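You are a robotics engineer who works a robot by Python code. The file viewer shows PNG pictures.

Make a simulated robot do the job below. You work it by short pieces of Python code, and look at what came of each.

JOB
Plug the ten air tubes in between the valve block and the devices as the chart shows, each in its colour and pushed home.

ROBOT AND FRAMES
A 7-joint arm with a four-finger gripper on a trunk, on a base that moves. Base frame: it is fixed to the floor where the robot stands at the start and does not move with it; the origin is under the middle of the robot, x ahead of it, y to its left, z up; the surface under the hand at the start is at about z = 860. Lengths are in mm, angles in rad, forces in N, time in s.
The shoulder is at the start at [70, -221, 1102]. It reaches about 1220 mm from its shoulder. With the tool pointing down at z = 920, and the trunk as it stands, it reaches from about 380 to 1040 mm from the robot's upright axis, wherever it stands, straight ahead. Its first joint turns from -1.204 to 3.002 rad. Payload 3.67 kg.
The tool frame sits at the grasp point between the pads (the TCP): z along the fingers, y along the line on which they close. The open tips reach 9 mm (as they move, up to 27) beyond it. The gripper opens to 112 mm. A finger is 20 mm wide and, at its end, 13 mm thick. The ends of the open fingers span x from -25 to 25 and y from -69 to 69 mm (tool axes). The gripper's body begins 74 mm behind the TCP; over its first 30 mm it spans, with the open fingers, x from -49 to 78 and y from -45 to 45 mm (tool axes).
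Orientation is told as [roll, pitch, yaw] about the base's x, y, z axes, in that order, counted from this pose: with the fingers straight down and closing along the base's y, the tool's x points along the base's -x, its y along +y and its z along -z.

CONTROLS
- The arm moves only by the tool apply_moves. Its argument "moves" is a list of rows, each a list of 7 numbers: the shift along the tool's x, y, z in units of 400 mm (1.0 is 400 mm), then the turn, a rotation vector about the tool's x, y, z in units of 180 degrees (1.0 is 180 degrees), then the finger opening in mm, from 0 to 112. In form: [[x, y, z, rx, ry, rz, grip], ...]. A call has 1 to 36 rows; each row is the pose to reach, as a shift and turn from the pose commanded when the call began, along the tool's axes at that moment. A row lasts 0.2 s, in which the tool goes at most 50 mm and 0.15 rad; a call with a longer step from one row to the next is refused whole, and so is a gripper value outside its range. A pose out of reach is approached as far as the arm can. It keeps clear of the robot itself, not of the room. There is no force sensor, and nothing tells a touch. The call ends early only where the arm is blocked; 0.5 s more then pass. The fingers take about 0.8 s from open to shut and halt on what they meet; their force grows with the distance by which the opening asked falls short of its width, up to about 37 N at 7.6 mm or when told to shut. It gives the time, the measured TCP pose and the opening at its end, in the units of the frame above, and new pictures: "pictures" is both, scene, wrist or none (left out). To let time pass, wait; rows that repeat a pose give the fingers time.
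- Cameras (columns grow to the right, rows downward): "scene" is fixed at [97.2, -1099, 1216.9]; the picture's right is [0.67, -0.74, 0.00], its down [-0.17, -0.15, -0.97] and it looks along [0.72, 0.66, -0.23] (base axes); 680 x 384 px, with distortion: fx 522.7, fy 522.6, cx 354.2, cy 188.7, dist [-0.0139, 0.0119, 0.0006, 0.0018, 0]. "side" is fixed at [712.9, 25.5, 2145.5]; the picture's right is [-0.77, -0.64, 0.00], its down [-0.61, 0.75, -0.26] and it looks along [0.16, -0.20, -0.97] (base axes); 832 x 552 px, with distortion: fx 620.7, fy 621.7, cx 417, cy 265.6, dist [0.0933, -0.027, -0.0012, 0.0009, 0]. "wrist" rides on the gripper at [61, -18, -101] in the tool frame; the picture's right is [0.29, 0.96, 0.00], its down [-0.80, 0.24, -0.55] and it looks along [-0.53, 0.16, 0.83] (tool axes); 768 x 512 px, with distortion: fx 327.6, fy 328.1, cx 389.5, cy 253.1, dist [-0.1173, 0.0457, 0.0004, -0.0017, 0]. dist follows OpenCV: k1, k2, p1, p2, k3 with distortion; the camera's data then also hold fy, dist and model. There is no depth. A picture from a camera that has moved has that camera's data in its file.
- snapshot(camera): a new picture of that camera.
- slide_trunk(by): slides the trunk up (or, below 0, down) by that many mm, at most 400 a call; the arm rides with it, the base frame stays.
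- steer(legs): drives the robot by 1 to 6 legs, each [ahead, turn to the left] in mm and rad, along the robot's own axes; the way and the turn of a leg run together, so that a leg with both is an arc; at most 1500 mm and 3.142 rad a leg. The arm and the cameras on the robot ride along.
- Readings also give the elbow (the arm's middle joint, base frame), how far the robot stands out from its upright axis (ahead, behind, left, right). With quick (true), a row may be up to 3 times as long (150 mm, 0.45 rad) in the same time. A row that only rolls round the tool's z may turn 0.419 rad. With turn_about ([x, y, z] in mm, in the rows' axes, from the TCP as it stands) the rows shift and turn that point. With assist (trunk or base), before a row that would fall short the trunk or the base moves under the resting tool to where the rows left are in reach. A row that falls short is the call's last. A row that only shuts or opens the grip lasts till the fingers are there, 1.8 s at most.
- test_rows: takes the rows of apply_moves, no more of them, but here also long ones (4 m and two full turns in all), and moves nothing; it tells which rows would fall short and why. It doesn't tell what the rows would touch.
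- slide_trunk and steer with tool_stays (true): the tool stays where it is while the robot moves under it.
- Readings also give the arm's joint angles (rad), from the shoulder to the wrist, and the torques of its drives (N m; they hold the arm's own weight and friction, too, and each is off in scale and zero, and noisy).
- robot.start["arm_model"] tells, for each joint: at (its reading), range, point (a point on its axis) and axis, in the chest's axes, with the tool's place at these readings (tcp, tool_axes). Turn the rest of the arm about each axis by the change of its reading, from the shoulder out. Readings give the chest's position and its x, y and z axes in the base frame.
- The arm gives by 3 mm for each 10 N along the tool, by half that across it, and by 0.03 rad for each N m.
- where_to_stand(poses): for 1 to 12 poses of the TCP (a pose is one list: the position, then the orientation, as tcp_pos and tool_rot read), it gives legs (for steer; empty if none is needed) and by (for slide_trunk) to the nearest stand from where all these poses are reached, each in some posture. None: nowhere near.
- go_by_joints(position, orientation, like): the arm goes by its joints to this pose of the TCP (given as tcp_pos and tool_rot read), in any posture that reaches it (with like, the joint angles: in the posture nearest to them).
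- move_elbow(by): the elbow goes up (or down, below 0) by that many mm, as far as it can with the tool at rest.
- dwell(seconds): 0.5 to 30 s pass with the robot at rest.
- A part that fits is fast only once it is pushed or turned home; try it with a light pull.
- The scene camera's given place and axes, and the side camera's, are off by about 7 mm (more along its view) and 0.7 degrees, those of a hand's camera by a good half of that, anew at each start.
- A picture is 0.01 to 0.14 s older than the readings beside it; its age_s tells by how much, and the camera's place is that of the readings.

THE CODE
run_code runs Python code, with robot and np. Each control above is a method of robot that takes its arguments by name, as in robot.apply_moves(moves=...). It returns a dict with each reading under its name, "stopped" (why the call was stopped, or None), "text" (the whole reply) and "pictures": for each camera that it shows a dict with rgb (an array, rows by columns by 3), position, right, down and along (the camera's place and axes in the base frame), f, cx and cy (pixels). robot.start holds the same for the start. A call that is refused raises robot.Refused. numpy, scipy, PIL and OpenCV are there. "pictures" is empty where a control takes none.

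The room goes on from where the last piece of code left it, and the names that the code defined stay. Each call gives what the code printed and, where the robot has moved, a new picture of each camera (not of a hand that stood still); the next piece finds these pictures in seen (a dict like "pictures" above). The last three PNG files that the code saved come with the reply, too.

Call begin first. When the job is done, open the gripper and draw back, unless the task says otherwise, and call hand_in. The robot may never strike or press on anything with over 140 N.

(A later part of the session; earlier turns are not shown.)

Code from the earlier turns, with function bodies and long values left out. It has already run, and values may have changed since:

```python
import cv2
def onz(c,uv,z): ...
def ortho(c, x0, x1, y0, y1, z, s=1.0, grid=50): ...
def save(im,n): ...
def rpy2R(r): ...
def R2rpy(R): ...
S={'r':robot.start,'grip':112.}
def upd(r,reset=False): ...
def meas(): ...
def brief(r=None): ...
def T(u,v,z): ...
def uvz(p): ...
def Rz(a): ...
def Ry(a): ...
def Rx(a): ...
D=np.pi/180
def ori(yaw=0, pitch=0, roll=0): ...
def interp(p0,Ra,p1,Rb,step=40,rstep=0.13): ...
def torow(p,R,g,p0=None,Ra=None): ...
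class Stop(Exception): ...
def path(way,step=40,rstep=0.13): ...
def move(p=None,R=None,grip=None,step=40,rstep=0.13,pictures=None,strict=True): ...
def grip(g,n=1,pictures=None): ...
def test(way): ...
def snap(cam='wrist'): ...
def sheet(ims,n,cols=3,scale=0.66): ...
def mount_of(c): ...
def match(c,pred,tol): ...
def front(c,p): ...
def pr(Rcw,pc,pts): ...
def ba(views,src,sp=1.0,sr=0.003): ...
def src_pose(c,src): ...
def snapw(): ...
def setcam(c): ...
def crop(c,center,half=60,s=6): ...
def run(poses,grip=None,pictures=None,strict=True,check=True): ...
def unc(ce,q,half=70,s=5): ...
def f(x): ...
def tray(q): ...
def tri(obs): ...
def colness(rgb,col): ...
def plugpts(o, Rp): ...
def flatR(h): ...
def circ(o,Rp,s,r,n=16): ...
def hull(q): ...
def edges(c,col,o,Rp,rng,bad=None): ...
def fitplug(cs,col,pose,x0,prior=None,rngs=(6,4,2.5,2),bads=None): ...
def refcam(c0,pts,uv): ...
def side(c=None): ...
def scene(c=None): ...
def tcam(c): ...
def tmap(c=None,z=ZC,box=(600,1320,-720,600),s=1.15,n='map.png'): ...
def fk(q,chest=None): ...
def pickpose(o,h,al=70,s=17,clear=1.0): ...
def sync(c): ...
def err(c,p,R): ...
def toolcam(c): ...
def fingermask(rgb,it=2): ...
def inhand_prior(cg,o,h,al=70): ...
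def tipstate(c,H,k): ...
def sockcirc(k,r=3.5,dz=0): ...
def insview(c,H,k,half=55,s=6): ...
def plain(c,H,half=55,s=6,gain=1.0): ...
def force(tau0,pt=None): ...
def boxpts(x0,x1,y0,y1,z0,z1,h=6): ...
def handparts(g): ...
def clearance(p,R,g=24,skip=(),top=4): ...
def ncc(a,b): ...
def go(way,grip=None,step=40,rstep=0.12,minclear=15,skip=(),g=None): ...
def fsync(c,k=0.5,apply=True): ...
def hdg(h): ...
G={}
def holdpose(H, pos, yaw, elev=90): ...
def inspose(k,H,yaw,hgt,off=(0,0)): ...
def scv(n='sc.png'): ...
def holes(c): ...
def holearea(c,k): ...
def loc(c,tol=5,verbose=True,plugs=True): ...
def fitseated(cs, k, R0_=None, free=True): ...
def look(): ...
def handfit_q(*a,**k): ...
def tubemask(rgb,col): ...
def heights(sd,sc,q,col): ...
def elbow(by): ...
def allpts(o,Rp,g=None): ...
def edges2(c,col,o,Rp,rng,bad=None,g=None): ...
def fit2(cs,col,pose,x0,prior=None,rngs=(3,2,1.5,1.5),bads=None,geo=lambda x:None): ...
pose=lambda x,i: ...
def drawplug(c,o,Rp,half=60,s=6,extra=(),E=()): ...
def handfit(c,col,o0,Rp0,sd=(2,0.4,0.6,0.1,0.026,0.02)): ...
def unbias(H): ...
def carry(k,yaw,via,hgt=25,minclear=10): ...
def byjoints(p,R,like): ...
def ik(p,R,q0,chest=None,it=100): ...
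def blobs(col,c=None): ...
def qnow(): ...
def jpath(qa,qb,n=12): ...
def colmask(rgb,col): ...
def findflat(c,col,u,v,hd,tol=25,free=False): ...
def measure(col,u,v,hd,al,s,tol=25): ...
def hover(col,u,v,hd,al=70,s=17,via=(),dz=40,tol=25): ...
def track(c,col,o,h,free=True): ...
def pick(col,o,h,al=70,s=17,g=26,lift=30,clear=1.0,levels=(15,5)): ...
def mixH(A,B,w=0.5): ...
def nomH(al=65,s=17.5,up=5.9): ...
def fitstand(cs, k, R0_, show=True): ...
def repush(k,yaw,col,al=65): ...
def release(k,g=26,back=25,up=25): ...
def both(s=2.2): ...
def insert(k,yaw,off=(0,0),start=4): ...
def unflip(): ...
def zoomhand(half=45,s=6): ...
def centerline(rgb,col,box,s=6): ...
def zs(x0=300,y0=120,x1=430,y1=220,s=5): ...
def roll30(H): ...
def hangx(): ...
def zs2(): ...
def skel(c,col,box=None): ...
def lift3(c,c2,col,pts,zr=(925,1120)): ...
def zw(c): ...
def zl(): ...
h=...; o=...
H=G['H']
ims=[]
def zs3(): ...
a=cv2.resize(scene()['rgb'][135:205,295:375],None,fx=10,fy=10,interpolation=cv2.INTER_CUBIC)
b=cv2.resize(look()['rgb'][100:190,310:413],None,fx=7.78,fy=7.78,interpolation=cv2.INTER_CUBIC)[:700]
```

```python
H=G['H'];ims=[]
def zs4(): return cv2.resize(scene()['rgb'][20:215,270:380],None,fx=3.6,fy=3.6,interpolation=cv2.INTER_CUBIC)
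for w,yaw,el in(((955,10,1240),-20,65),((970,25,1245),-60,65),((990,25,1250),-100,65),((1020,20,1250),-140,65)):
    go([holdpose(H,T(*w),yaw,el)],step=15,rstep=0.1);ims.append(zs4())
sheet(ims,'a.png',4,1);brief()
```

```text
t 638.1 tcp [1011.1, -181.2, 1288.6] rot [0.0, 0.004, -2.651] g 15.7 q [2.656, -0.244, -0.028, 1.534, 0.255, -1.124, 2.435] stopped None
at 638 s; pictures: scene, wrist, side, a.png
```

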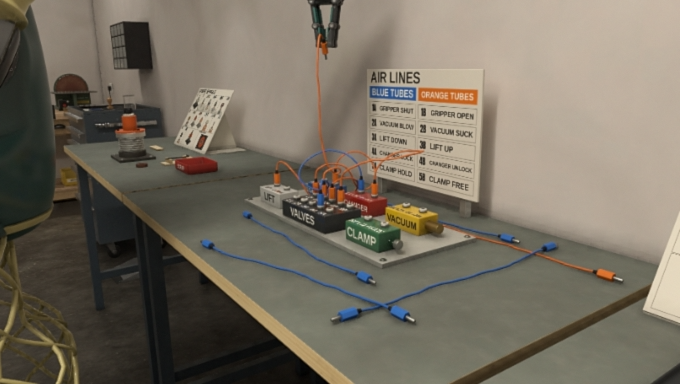

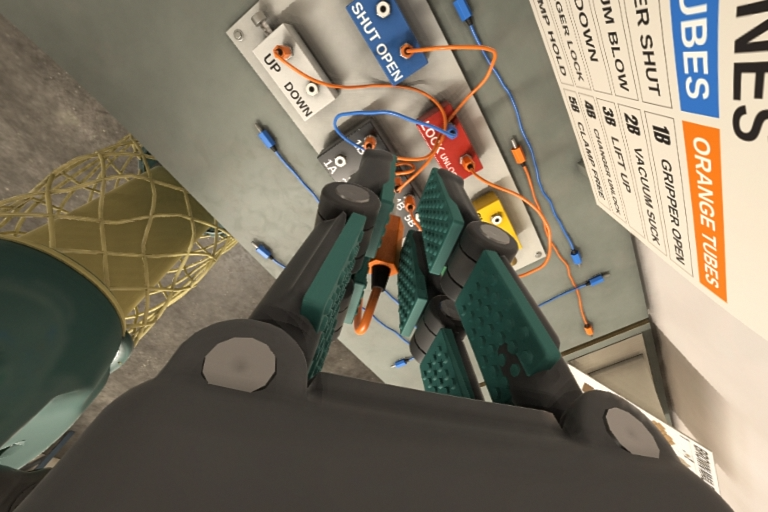

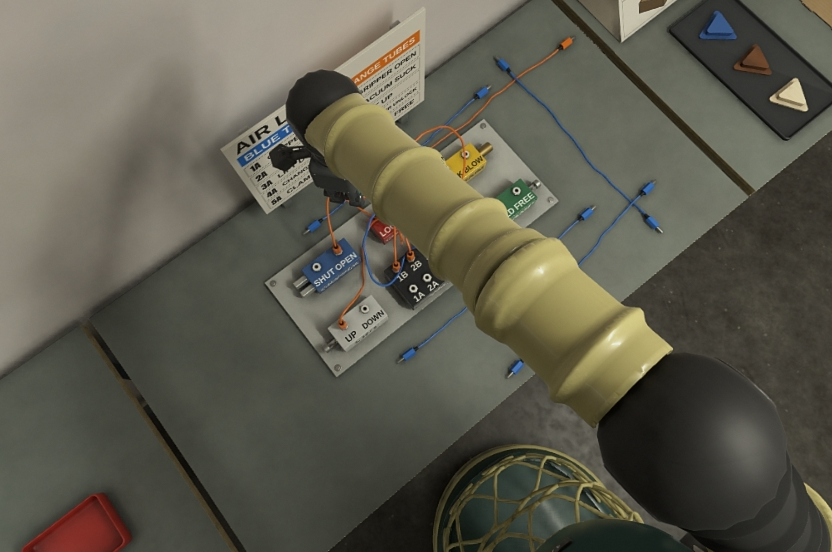

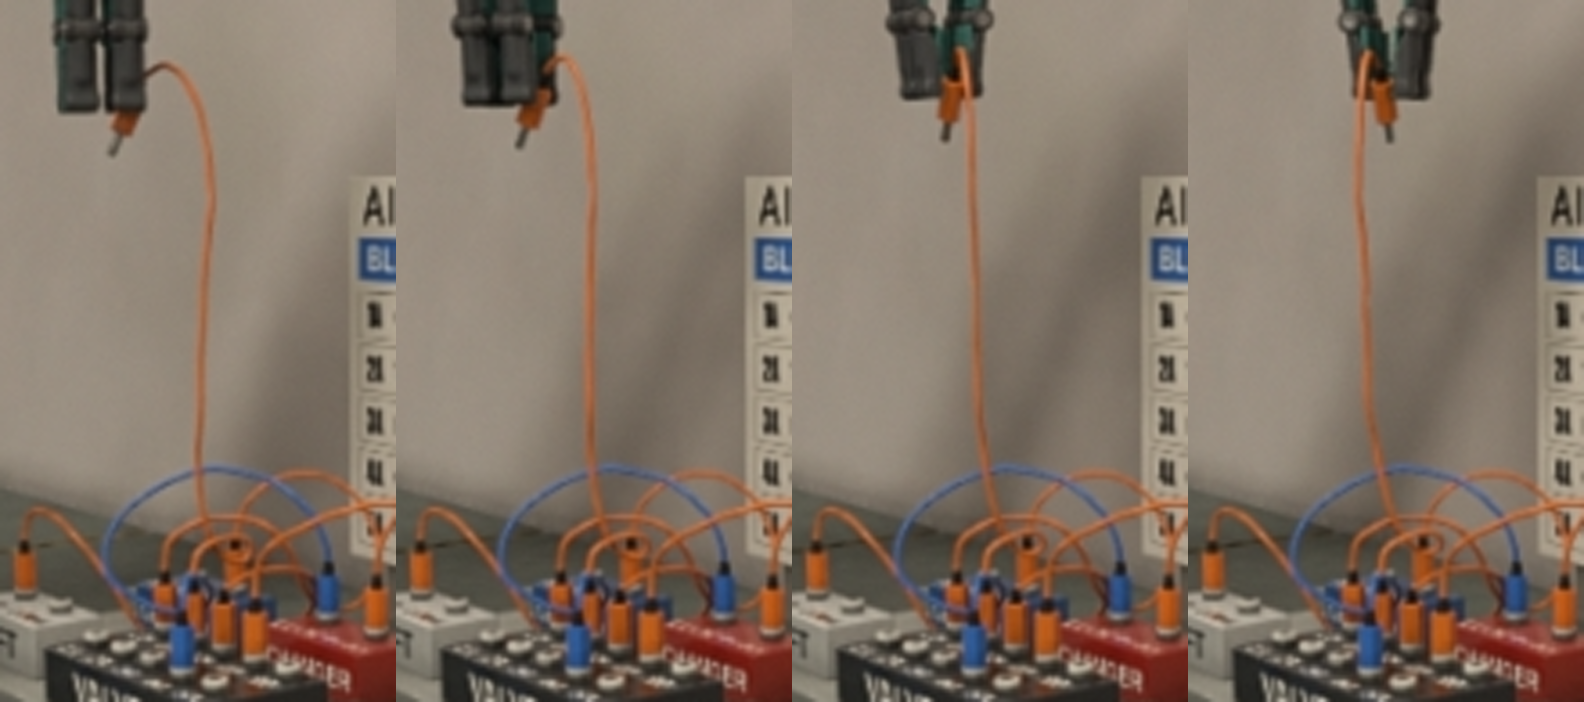

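```python
H=G['H'];ims=[]
def zs5(): return cv2.resize(scene()['rgb'][110:210,270:380],None,fx=5,fy=5,interpolation=cv2.INTER_CUBIC)
for w,yaw,el in(((1005,90,1245),-110,50),((1000,180,1200),-95,35),((1000,250,1140),-90,20)):
    go([holdpose(H,T(*w),yaw,el)],step=12,rstep=0.08);ims.append(zs5())
sheet(ims,'a.png',3,1);brief();print(uvz(fk(qnow())[2]).round())
```

```text
t 644.3 tcp [1024.7, 22.1, 1175.4] rot [0.004, 0.792, -1.779] g 15.7 q [2.346, 0.236, 0.606, 1.705, 0.335, -0.595, 1.571] stopped None
[[ 310.  -18. 1254.]
 [ 311. -104. 1254.]
 [ 419. -139. 1360.]
 [ 697. -202. 1589.]
 [ 813. -118. 1522.]
 [ 998.   73. 1333.]
 [ 998.  112. 1294.]]
at 644 s; pictures: scene, wrist, side, a.png
```

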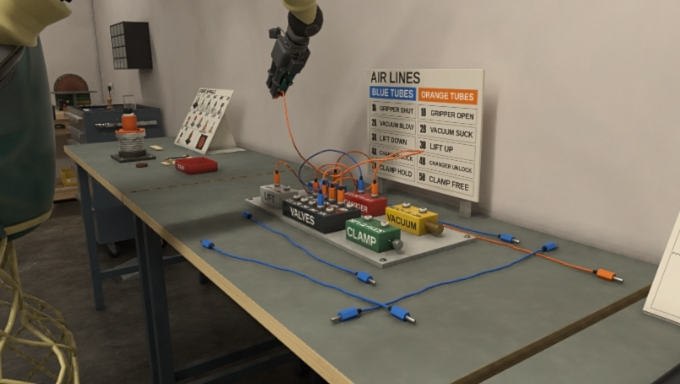

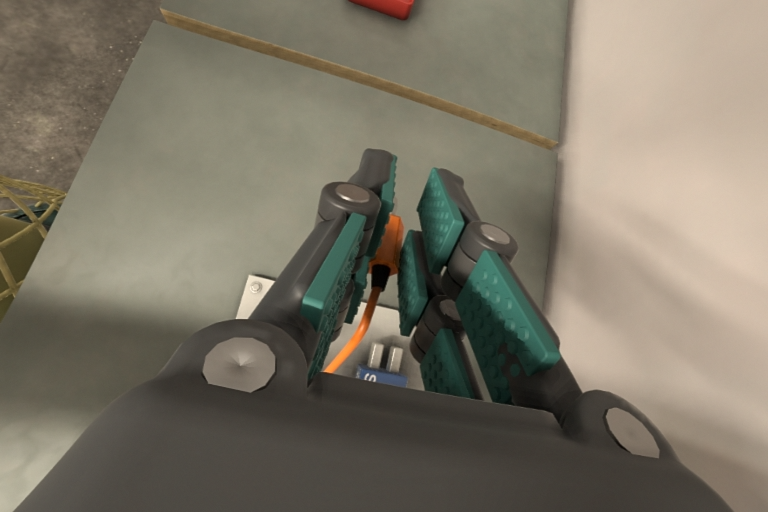

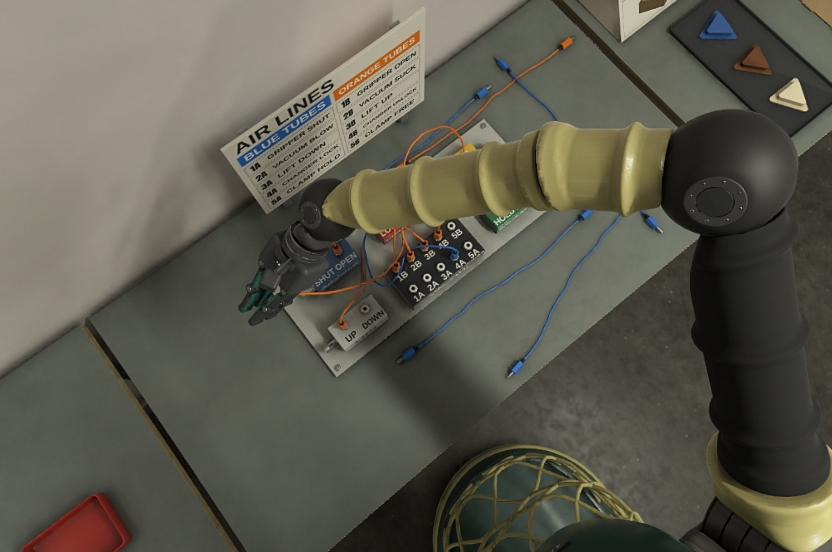

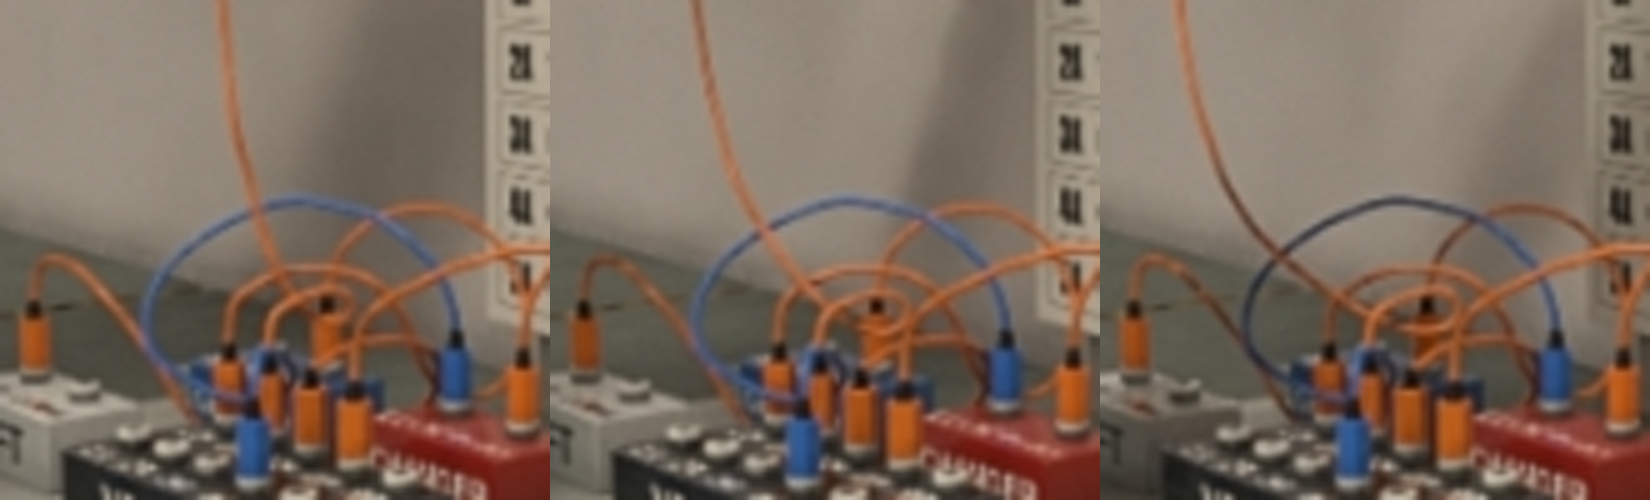

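```python
a=cv2.resize(scene()['rgb'][140:210,295:375],None,fx=10,fy=10,interpolation=cv2.INTER_CUBIC)
b=cv2.resize(side()['rgb'][222:292,355:440],None,fx=10,fy=10,interpolation=cv2.INTER_CUBIC)
save(np.hstack([a,b]),'x.png')
```

```text
at 644 s; pictures: x.png
```

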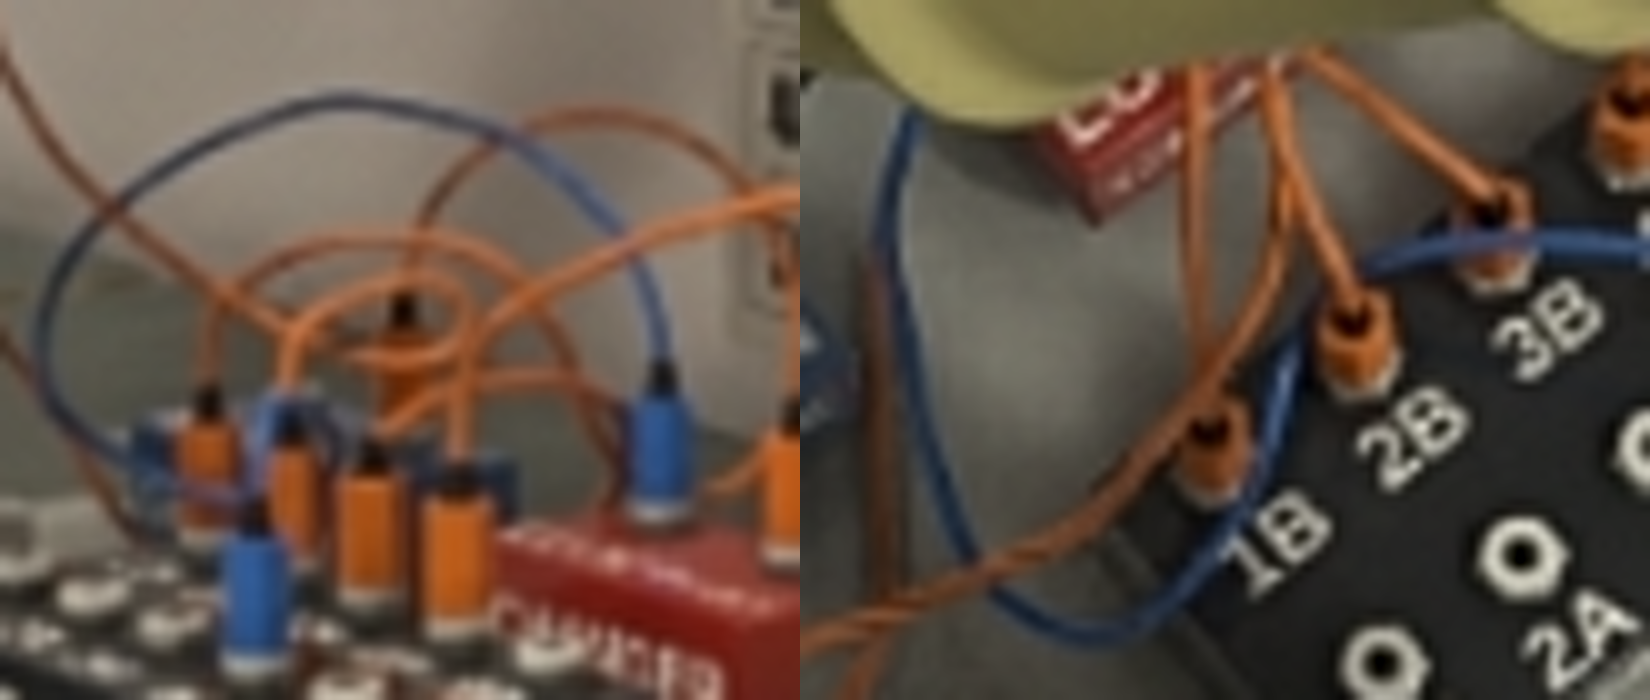

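```python
H=G['H'];ims=[]
for w,yaw,el in(((1090,205,1190),-105,35),((1130,110,1245),-105,45),((1150,10,1260),-80,55)):
    go([holdpose(H,T(*w),yaw,el)],step=12,rstep=0.08);ims.append(zs5())
sheet(ims,'a.png',3,1);brief()
```

```text
t 651.4 tcp [1128.0, -219.7, 1301.6] rot [0.0, 0.177, -1.601] g 15.7 q [2.396, 0.037, 0.223, 1.112, 0.0, -1.306, 1.546] stopped None
at 651 s; pictures: scene, wrist, side, a.png
```

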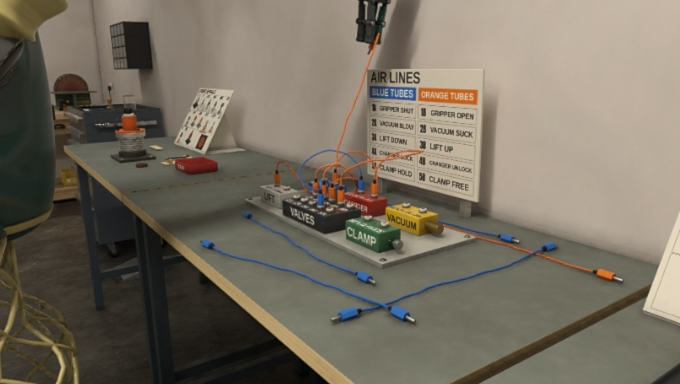

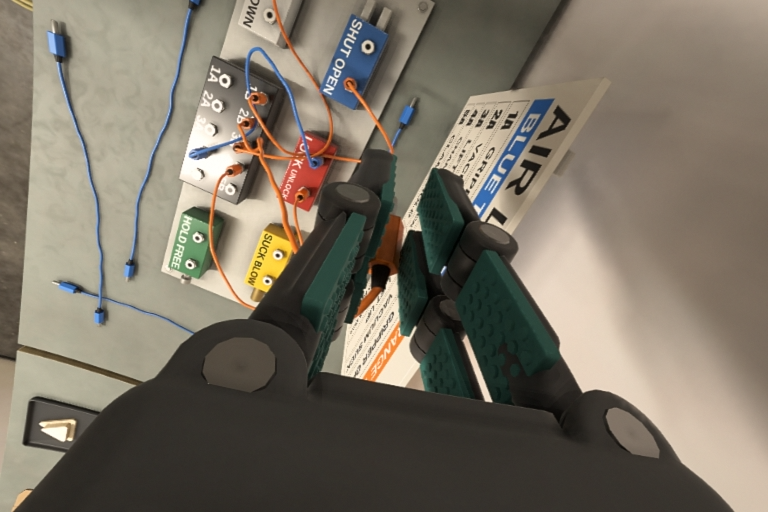

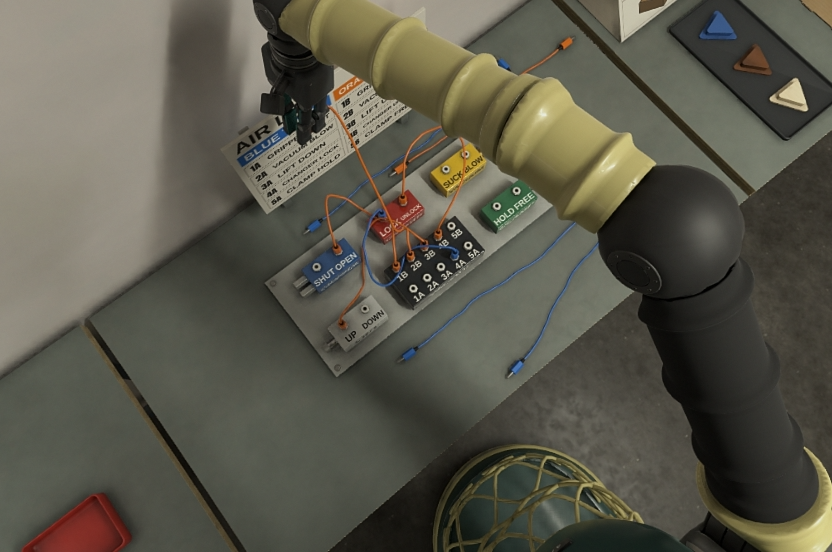

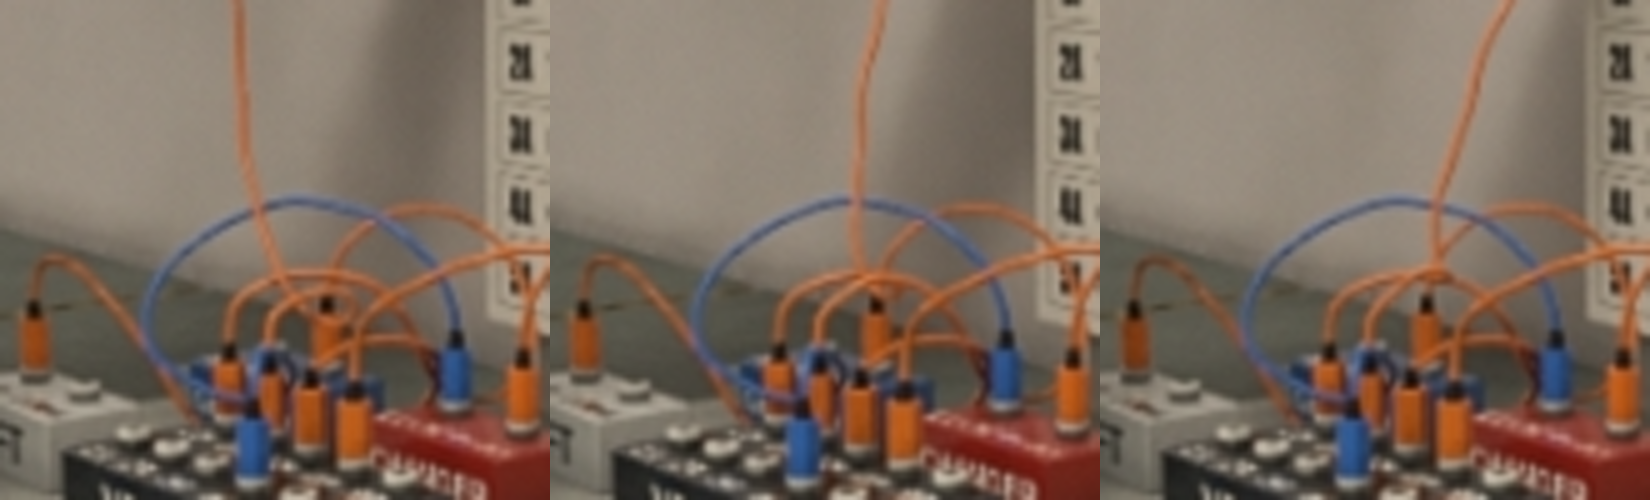

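```python
a=cv2.resize(scene()['rgb'][140:195,310:365],None,fx=10,fy=10,interpolation=cv2.INTER_CUBIC)
b=cv2.resize(side()['rgb'][210:265,375:430],None,fx=10,fy=10,interpolation=cv2.INTER_CUBIC)
c=look();d=cv2.resize(c['rgb'][115:184,228:297],(550,550),interpolation=cv2.INTER_CUBIC)
save(np.hstack([a,b,d]),'x.png');print(S['r']['joint torques'])
```

```text
[42.23, 3.17, 3.2, -13.6, 0.48, 0.33, 0.1]
at 652 s; pictures: x.png
```

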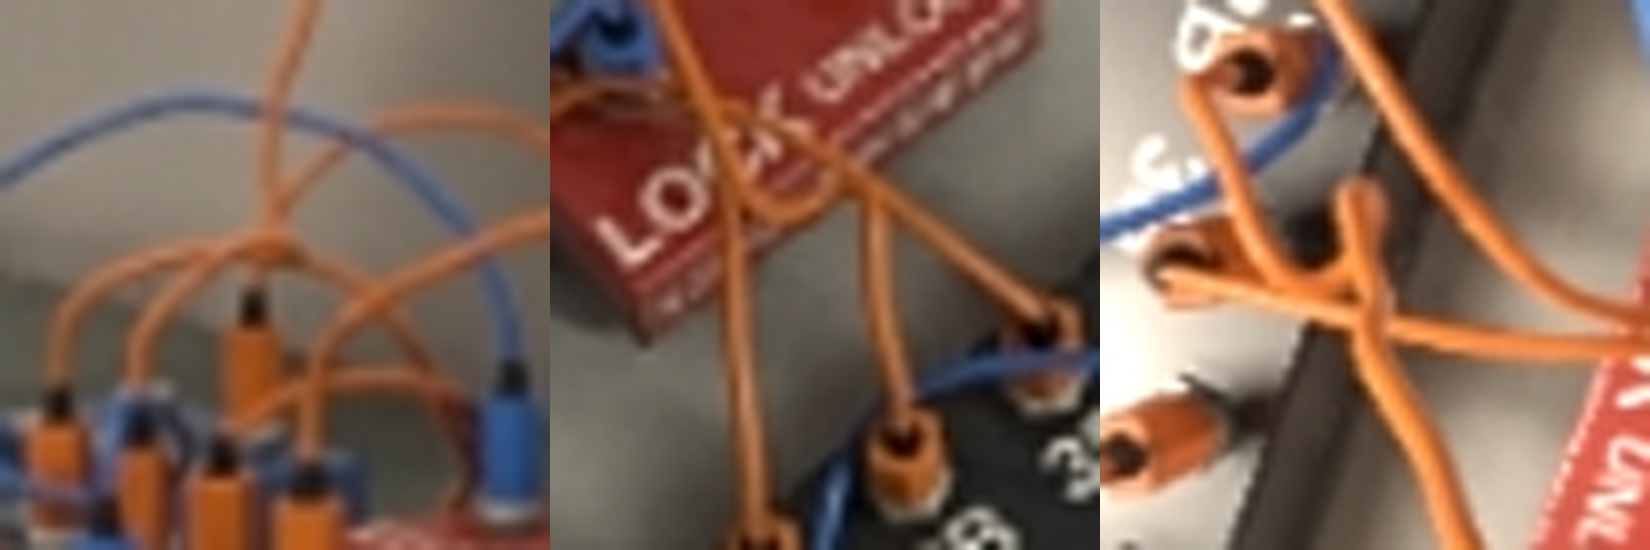

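```python
tau0=np.array(S['r']['joint torques']);ims=[]
for i in range(3):
    move(S['p']+T(1.5,-3,5),step=3);print(force(tau0));ims.append(cv2.resize(side()['rgb'][210:265,375:430],None,fx=10,fy=10,interpolation=cv2.INTER_CUBIC))
sheet(ims,'a.png',3,1)
```

```text
[0.7 0.5 0.5]
[0.2 0.3 0.3]
[-0.1 -0.3  0.1]
at 655 s; pictures: scene, wrist, side, a.png
```

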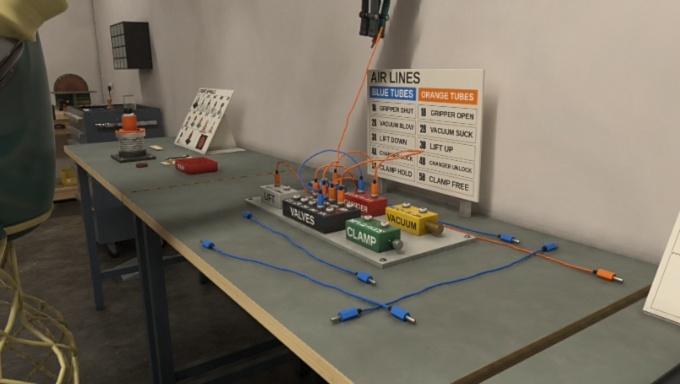

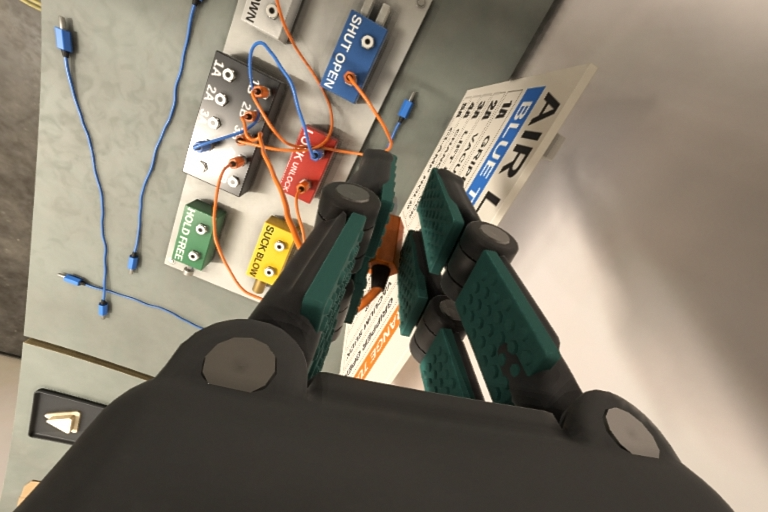

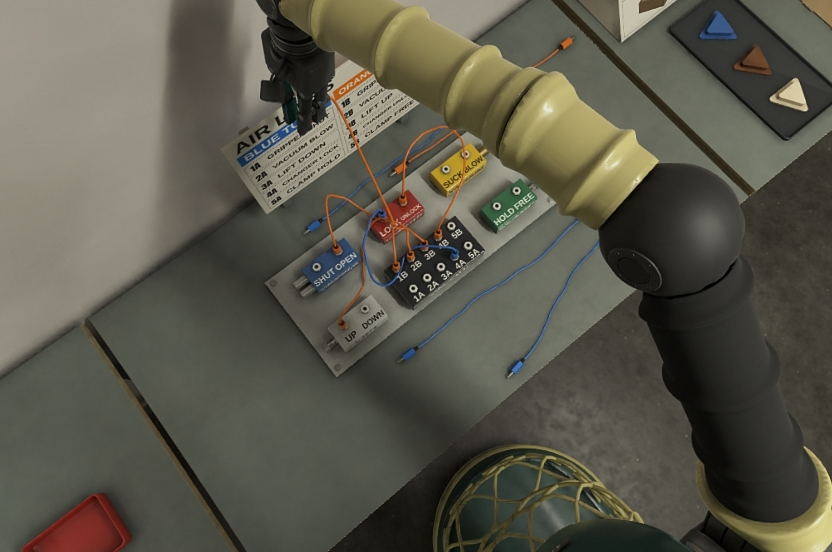

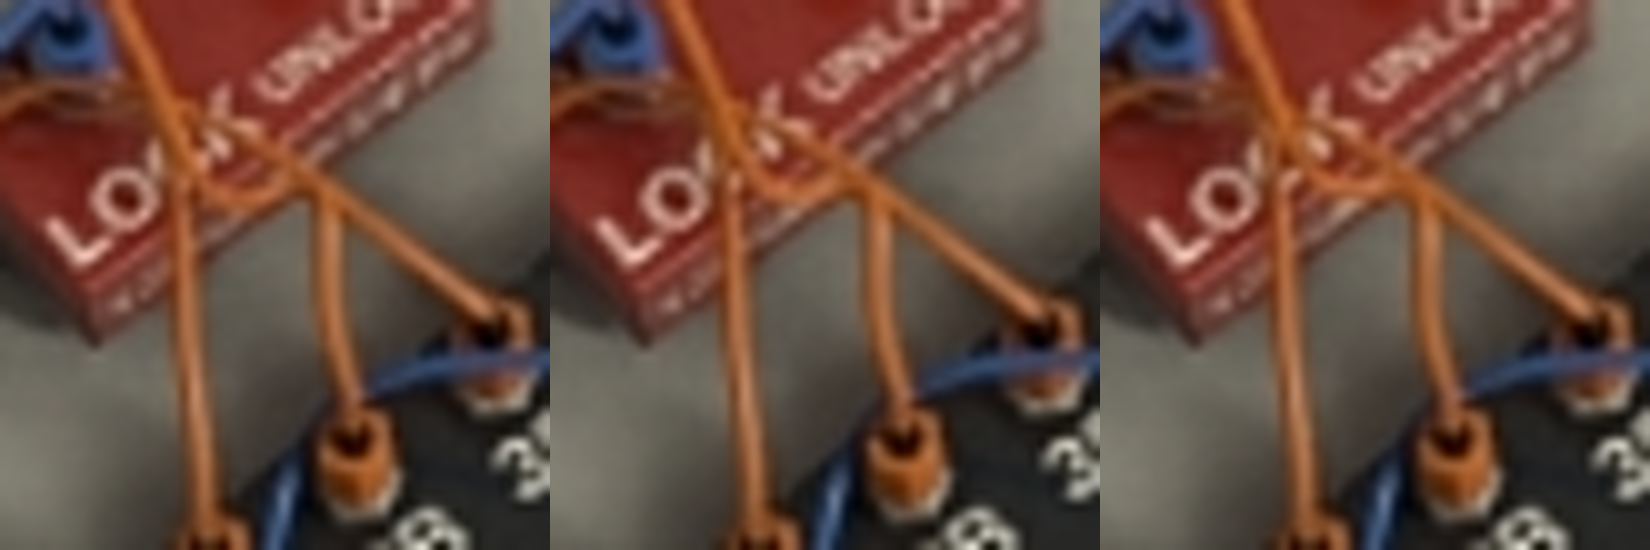

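```python
ims=[]
for i in range(3):
    move(S['p']+T(1,-2,3.5),step=2);F=force(tau0);print(F);ims.append(cv2.resize(side()['rgb'][210:265,375:430],None,fx=10,fy=10,interpolation=cv2.INTER_CUBIC))
    if np.linalg.norm(F)>1.6: break
sheet(ims,'a.png',3,1)
```

```text
[-0.2 -0.1  0.3]
[-0.3 -0.2  0.2]
[ 0.1  0.3 -0.8]
at 658 s; pictures: scene, wrist, side, a.png
```

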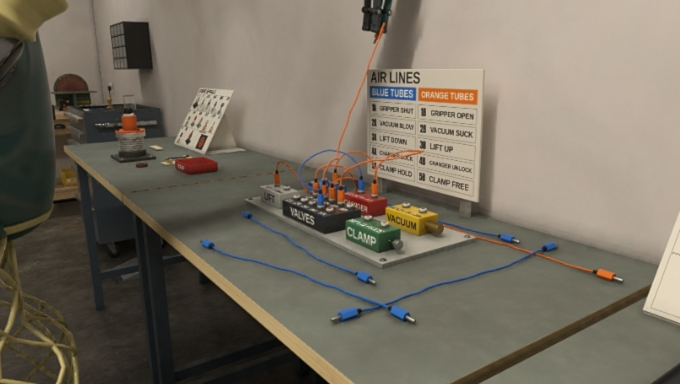

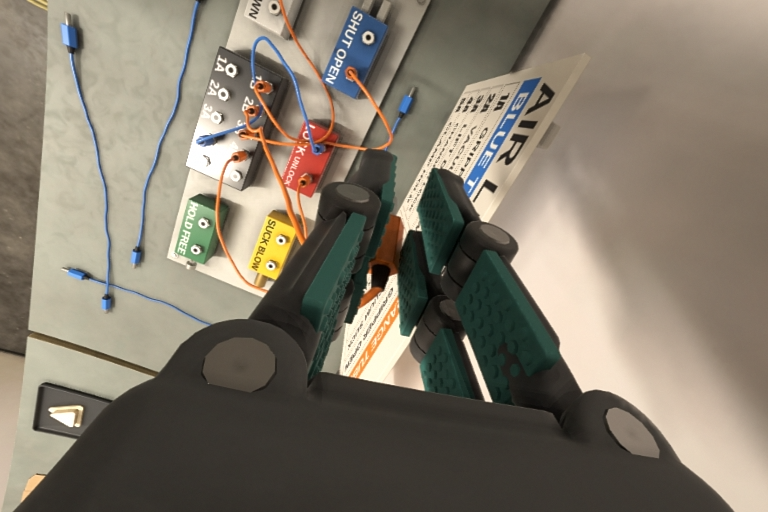

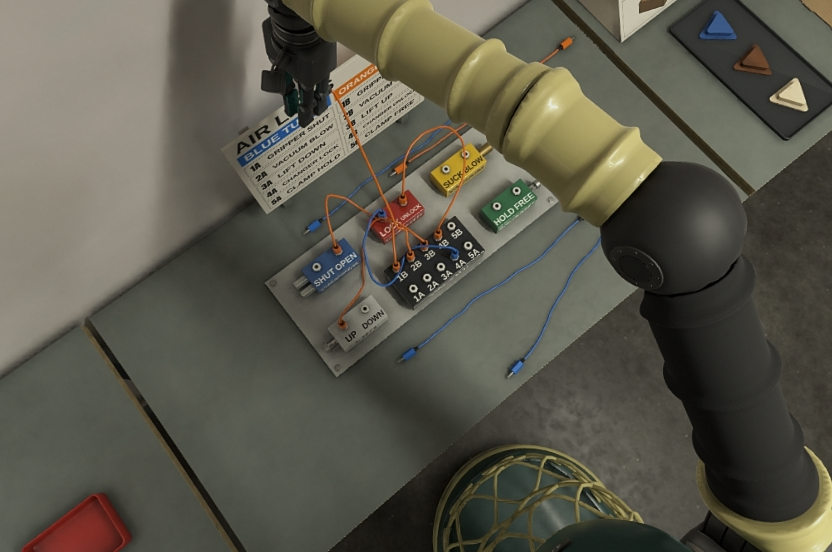

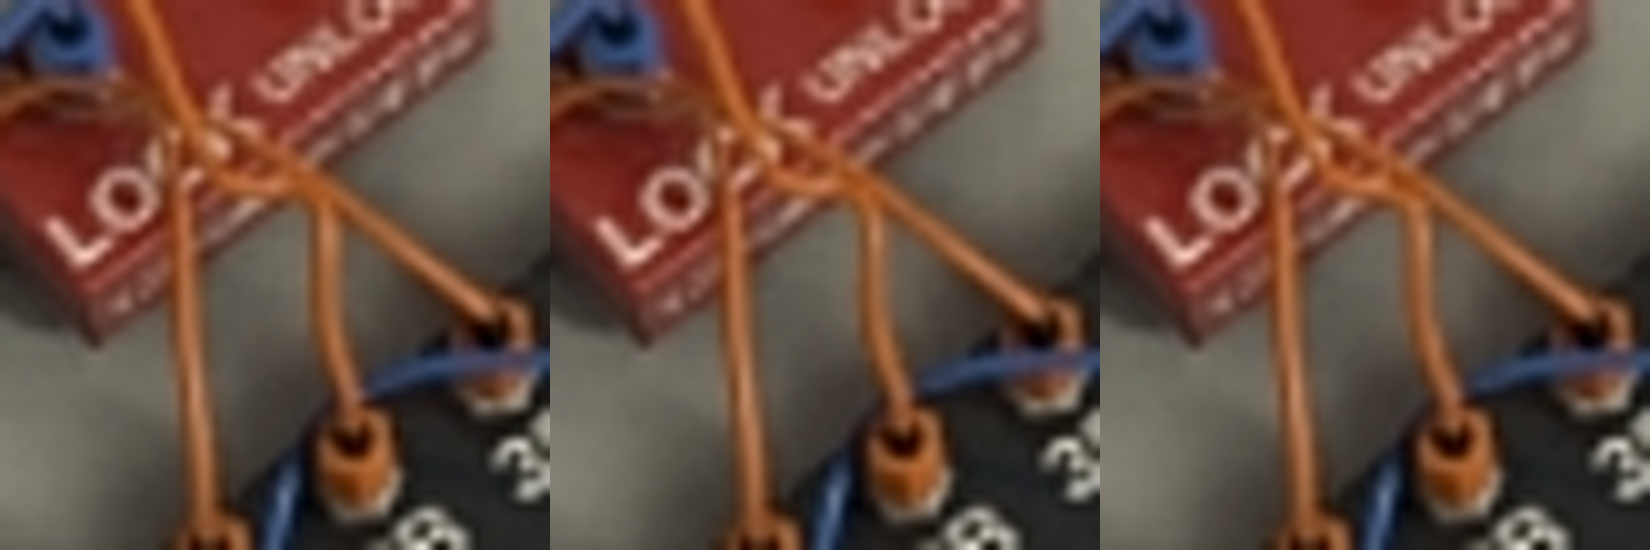

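```python
H=G['H']
go([holdpose(H,T(1135,-60,1250),-50,62),holdpose(H,T(1120,-160,1210),0,72),holdpose(H,T(1090,-290,1130),55,85),holdpose(H,T(1072,-345,1030),88,90)],step=20,rstep=0.1);a=both();brief()
go([holdpose(H,T(1072,-335,945),90,90)],step=15,minclear=5);save(np.vstack([a,both()]),'x.png');brief()
```

```text
t 665.1 tcp [968.6, -585.1, 1061.4] rot [-0.003, -0.433, 1.323] g 15.7 q [2.124, 0.949, 0.674, 1.318, -0.684, -1.196, -1.518] stopped None
t 667.1 tcp [972.4, -572.5, 975.4] rot [-0.001, -0.435, 1.361] g 15.7 q [1.997, 0.929, 0.686, 1.307, -0.675, -1.107, -1.593] stopped None
at 667 s; pictures: scene, wrist, side, x.png
```

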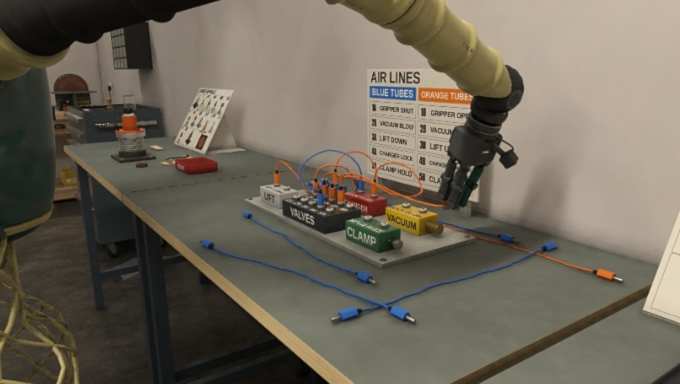

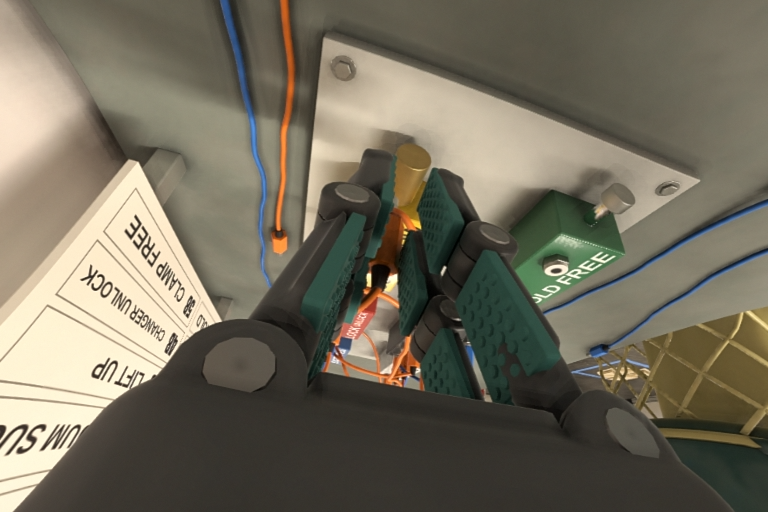

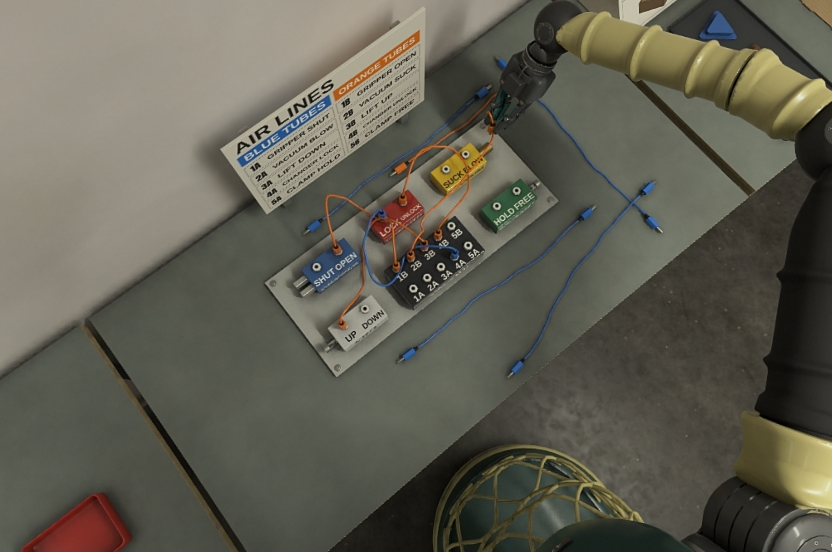

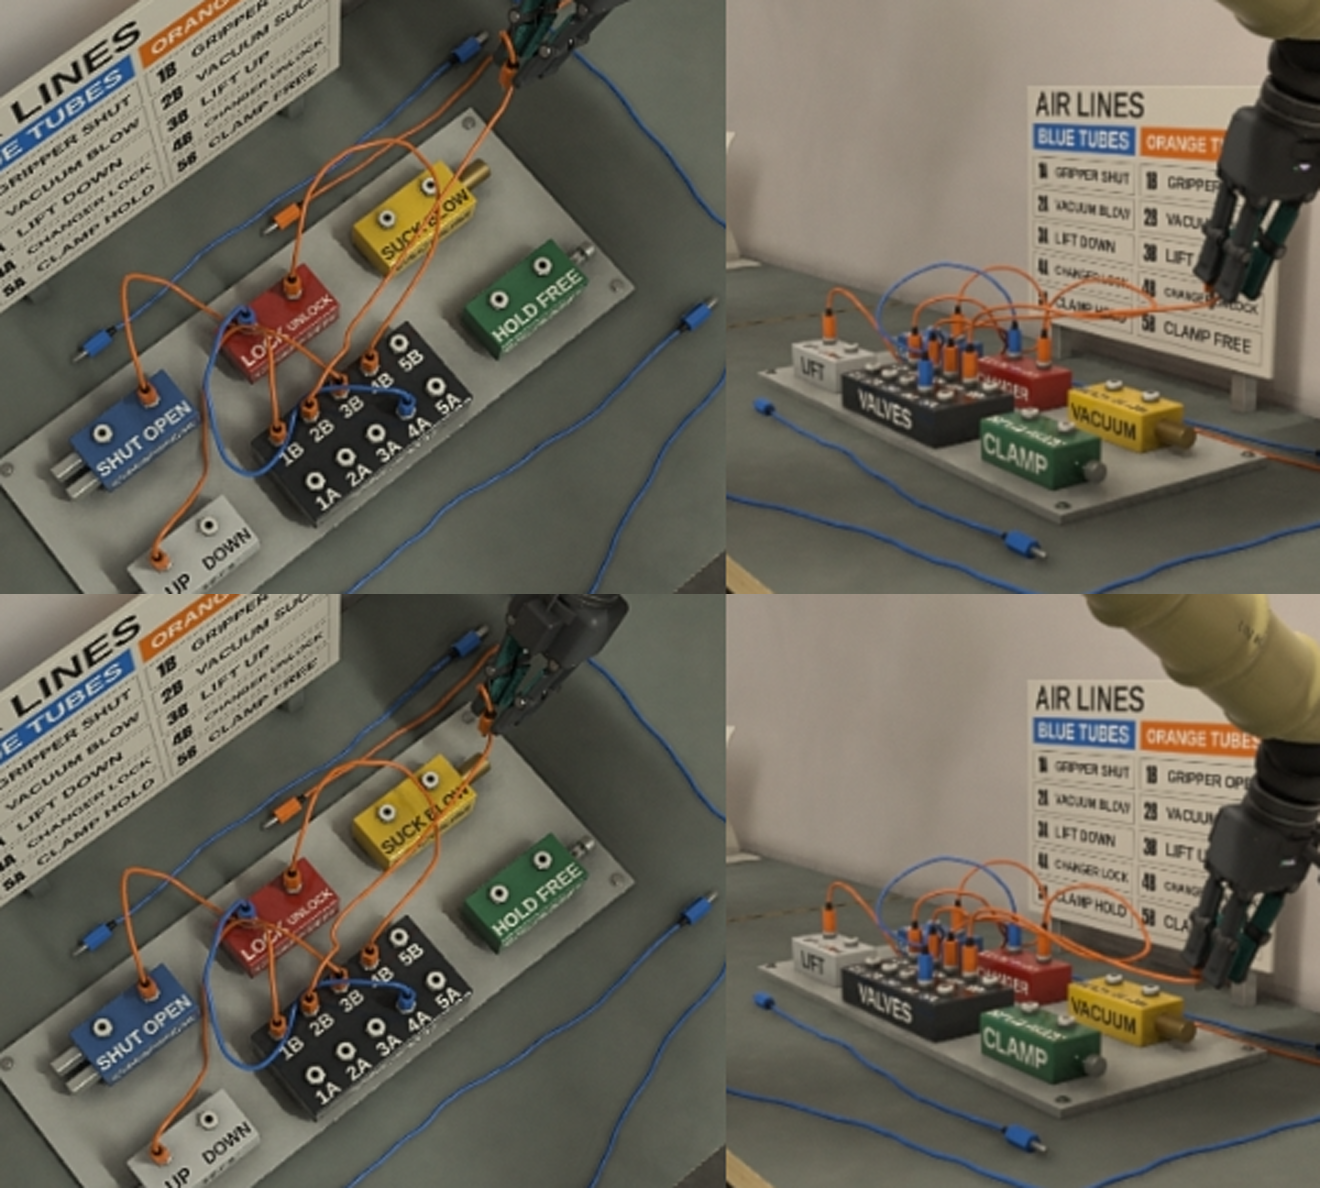

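```python
a=cv2.resize(scene()['rgb'][165:220,415:470],None,fx=10,fy=10,interpolation=cv2.INTER_CUBIC)
b=cv2.resize(side()['rgb'][100:155,462:517],None,fx=10,fy=10,interpolation=cv2.INTER_CUBIC)
c=look();d=cv2.resize(c['rgb'][170:330,310:470],(550,550),interpolation=cv2.INTER_CUBIC)
save(np.hstack([a,b,d]),'x.png')
```

```text
at 667 s; pictures: x.png
```

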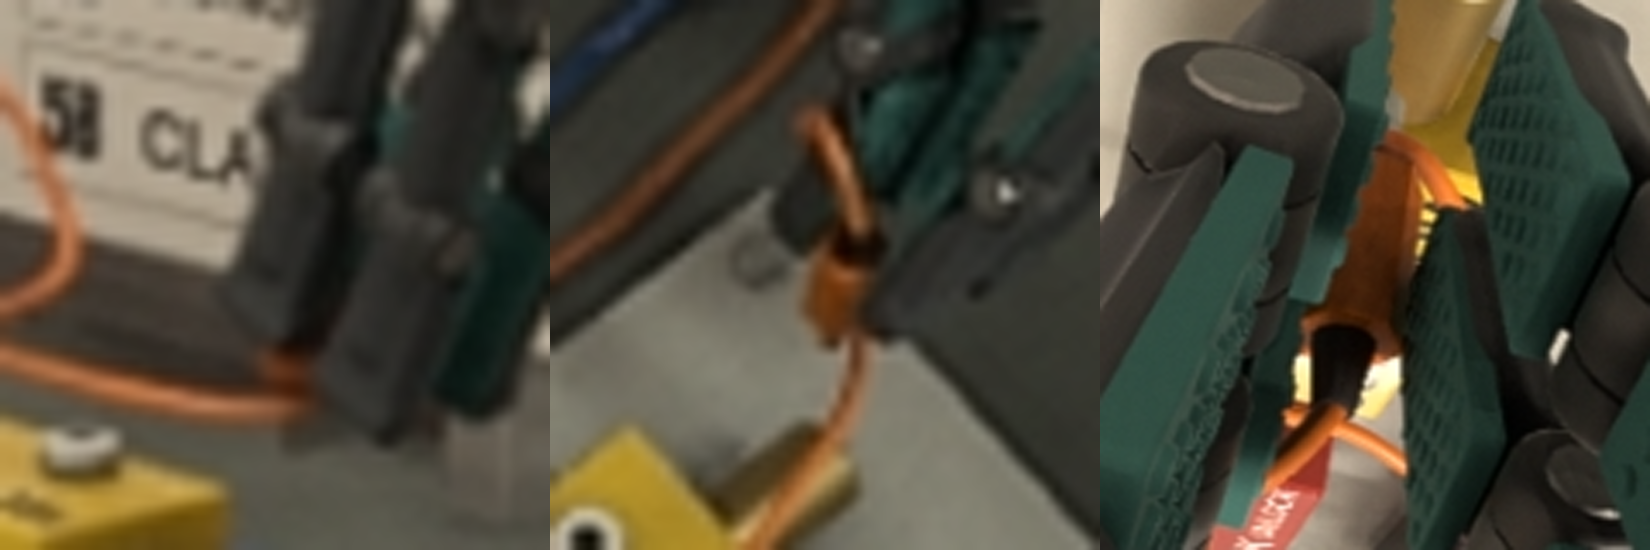

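```python
H=G['H'];ims=[]
def zw2(): return cv2.resize(look()['rgb'][140:380,270:510],(540,540),interpolation=cv2.INTER_CUBIC)
for w,yaw,el in(((1058,-293,1112),95,95),((1029,-208,1213),100,105),((1000,-125,1260),105,105)):
    go([holdpose(H,T(*w),yaw,el)],step=15,rstep=0.08);ims.append(zw2())
sheet(ims,'a.png',3,1);brief()
```

```text
t 674.5 tcp [952.3, -360.2, 1283.4] rot [-0.001, -0.696, 1.623] g 15.7 q [2.295, 0.869, 0.864, 1.501, -0.429, -1.384, -1.459] stopped None
at 674 s; pictures: scene, wrist, side, a.png
```

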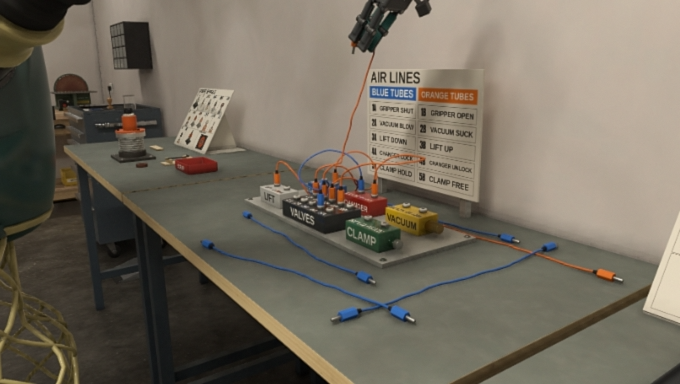

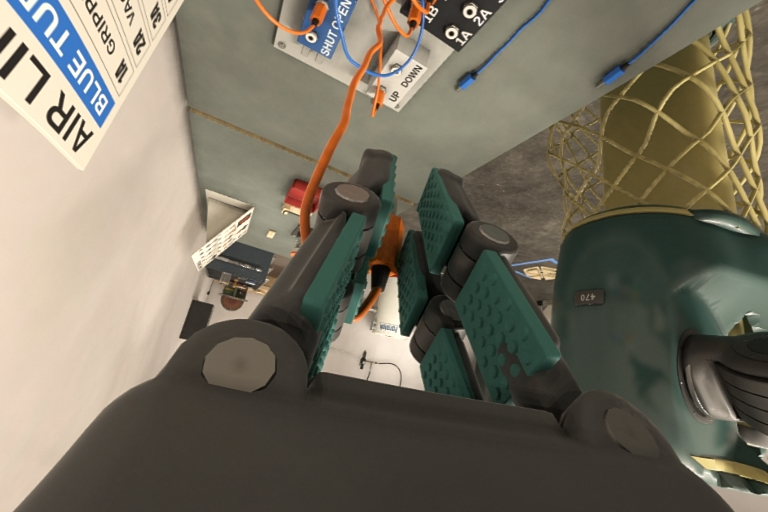

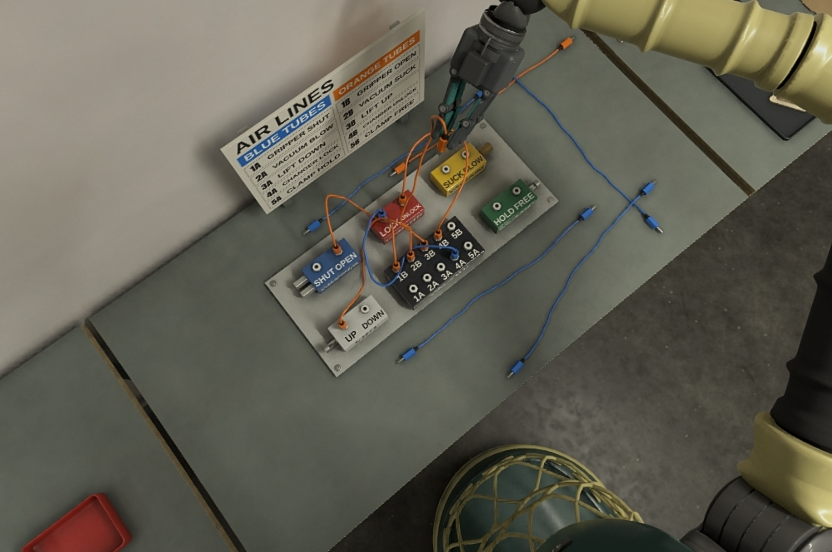

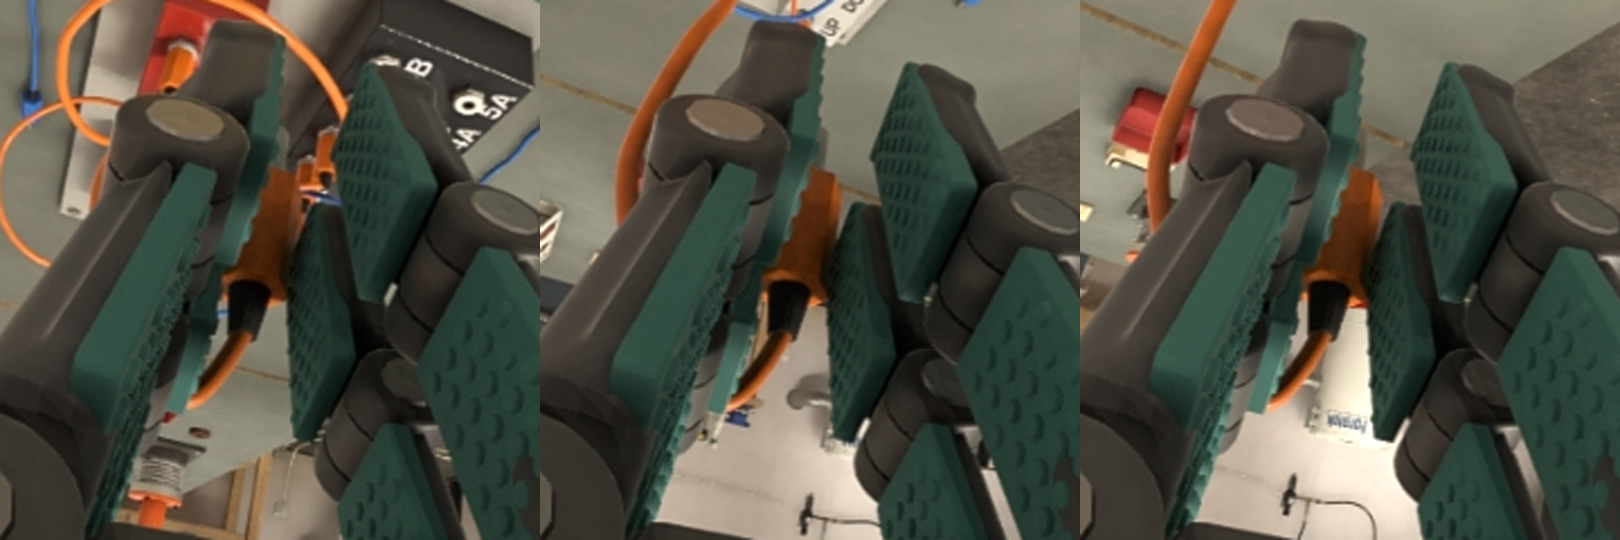

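```python
H=G['H'];ims=[]
def bootpose(H,boot,yaw,el):
    d=np.array([np.cos(el*D)*np.cos((yaw+180)*D),np.cos(el*D)*np.sin((yaw+180)*D),-np.sin(el*D)])
    return holdpose(H,T(*(np.array(boot)+36*d)),yaw,el)
B2=np.array([969,-37,957.])
def sph(B,r,az,el): return B+r*np.array([np.cos(el*D)*np.cos(az*D),np.cos(el*D)*np.sin(az*D),np.sin(el*D)])
for r,az,e,yaw,el in((350,-68,62,110,65),(375,-70,48,110,30),(405,-70,38,110,0)):
    go([bootpose(H,sph(B2,r,az,e),yaw,el)],step=15,rstep=0.08);ims.append(zw2())
sheet(ims,'a.png',3,1);brief()
```

```text
t 680.5 tcp [985.0, -555.0, 1235.2] rot [-0.006, 1.138, 1.711] g 15.7 q [2.468, 0.389, 0.265, 1.735, -1.815, -1.344, -0.909] stopped None
at 680 s; pictures: scene, wrist, side, a.png
```

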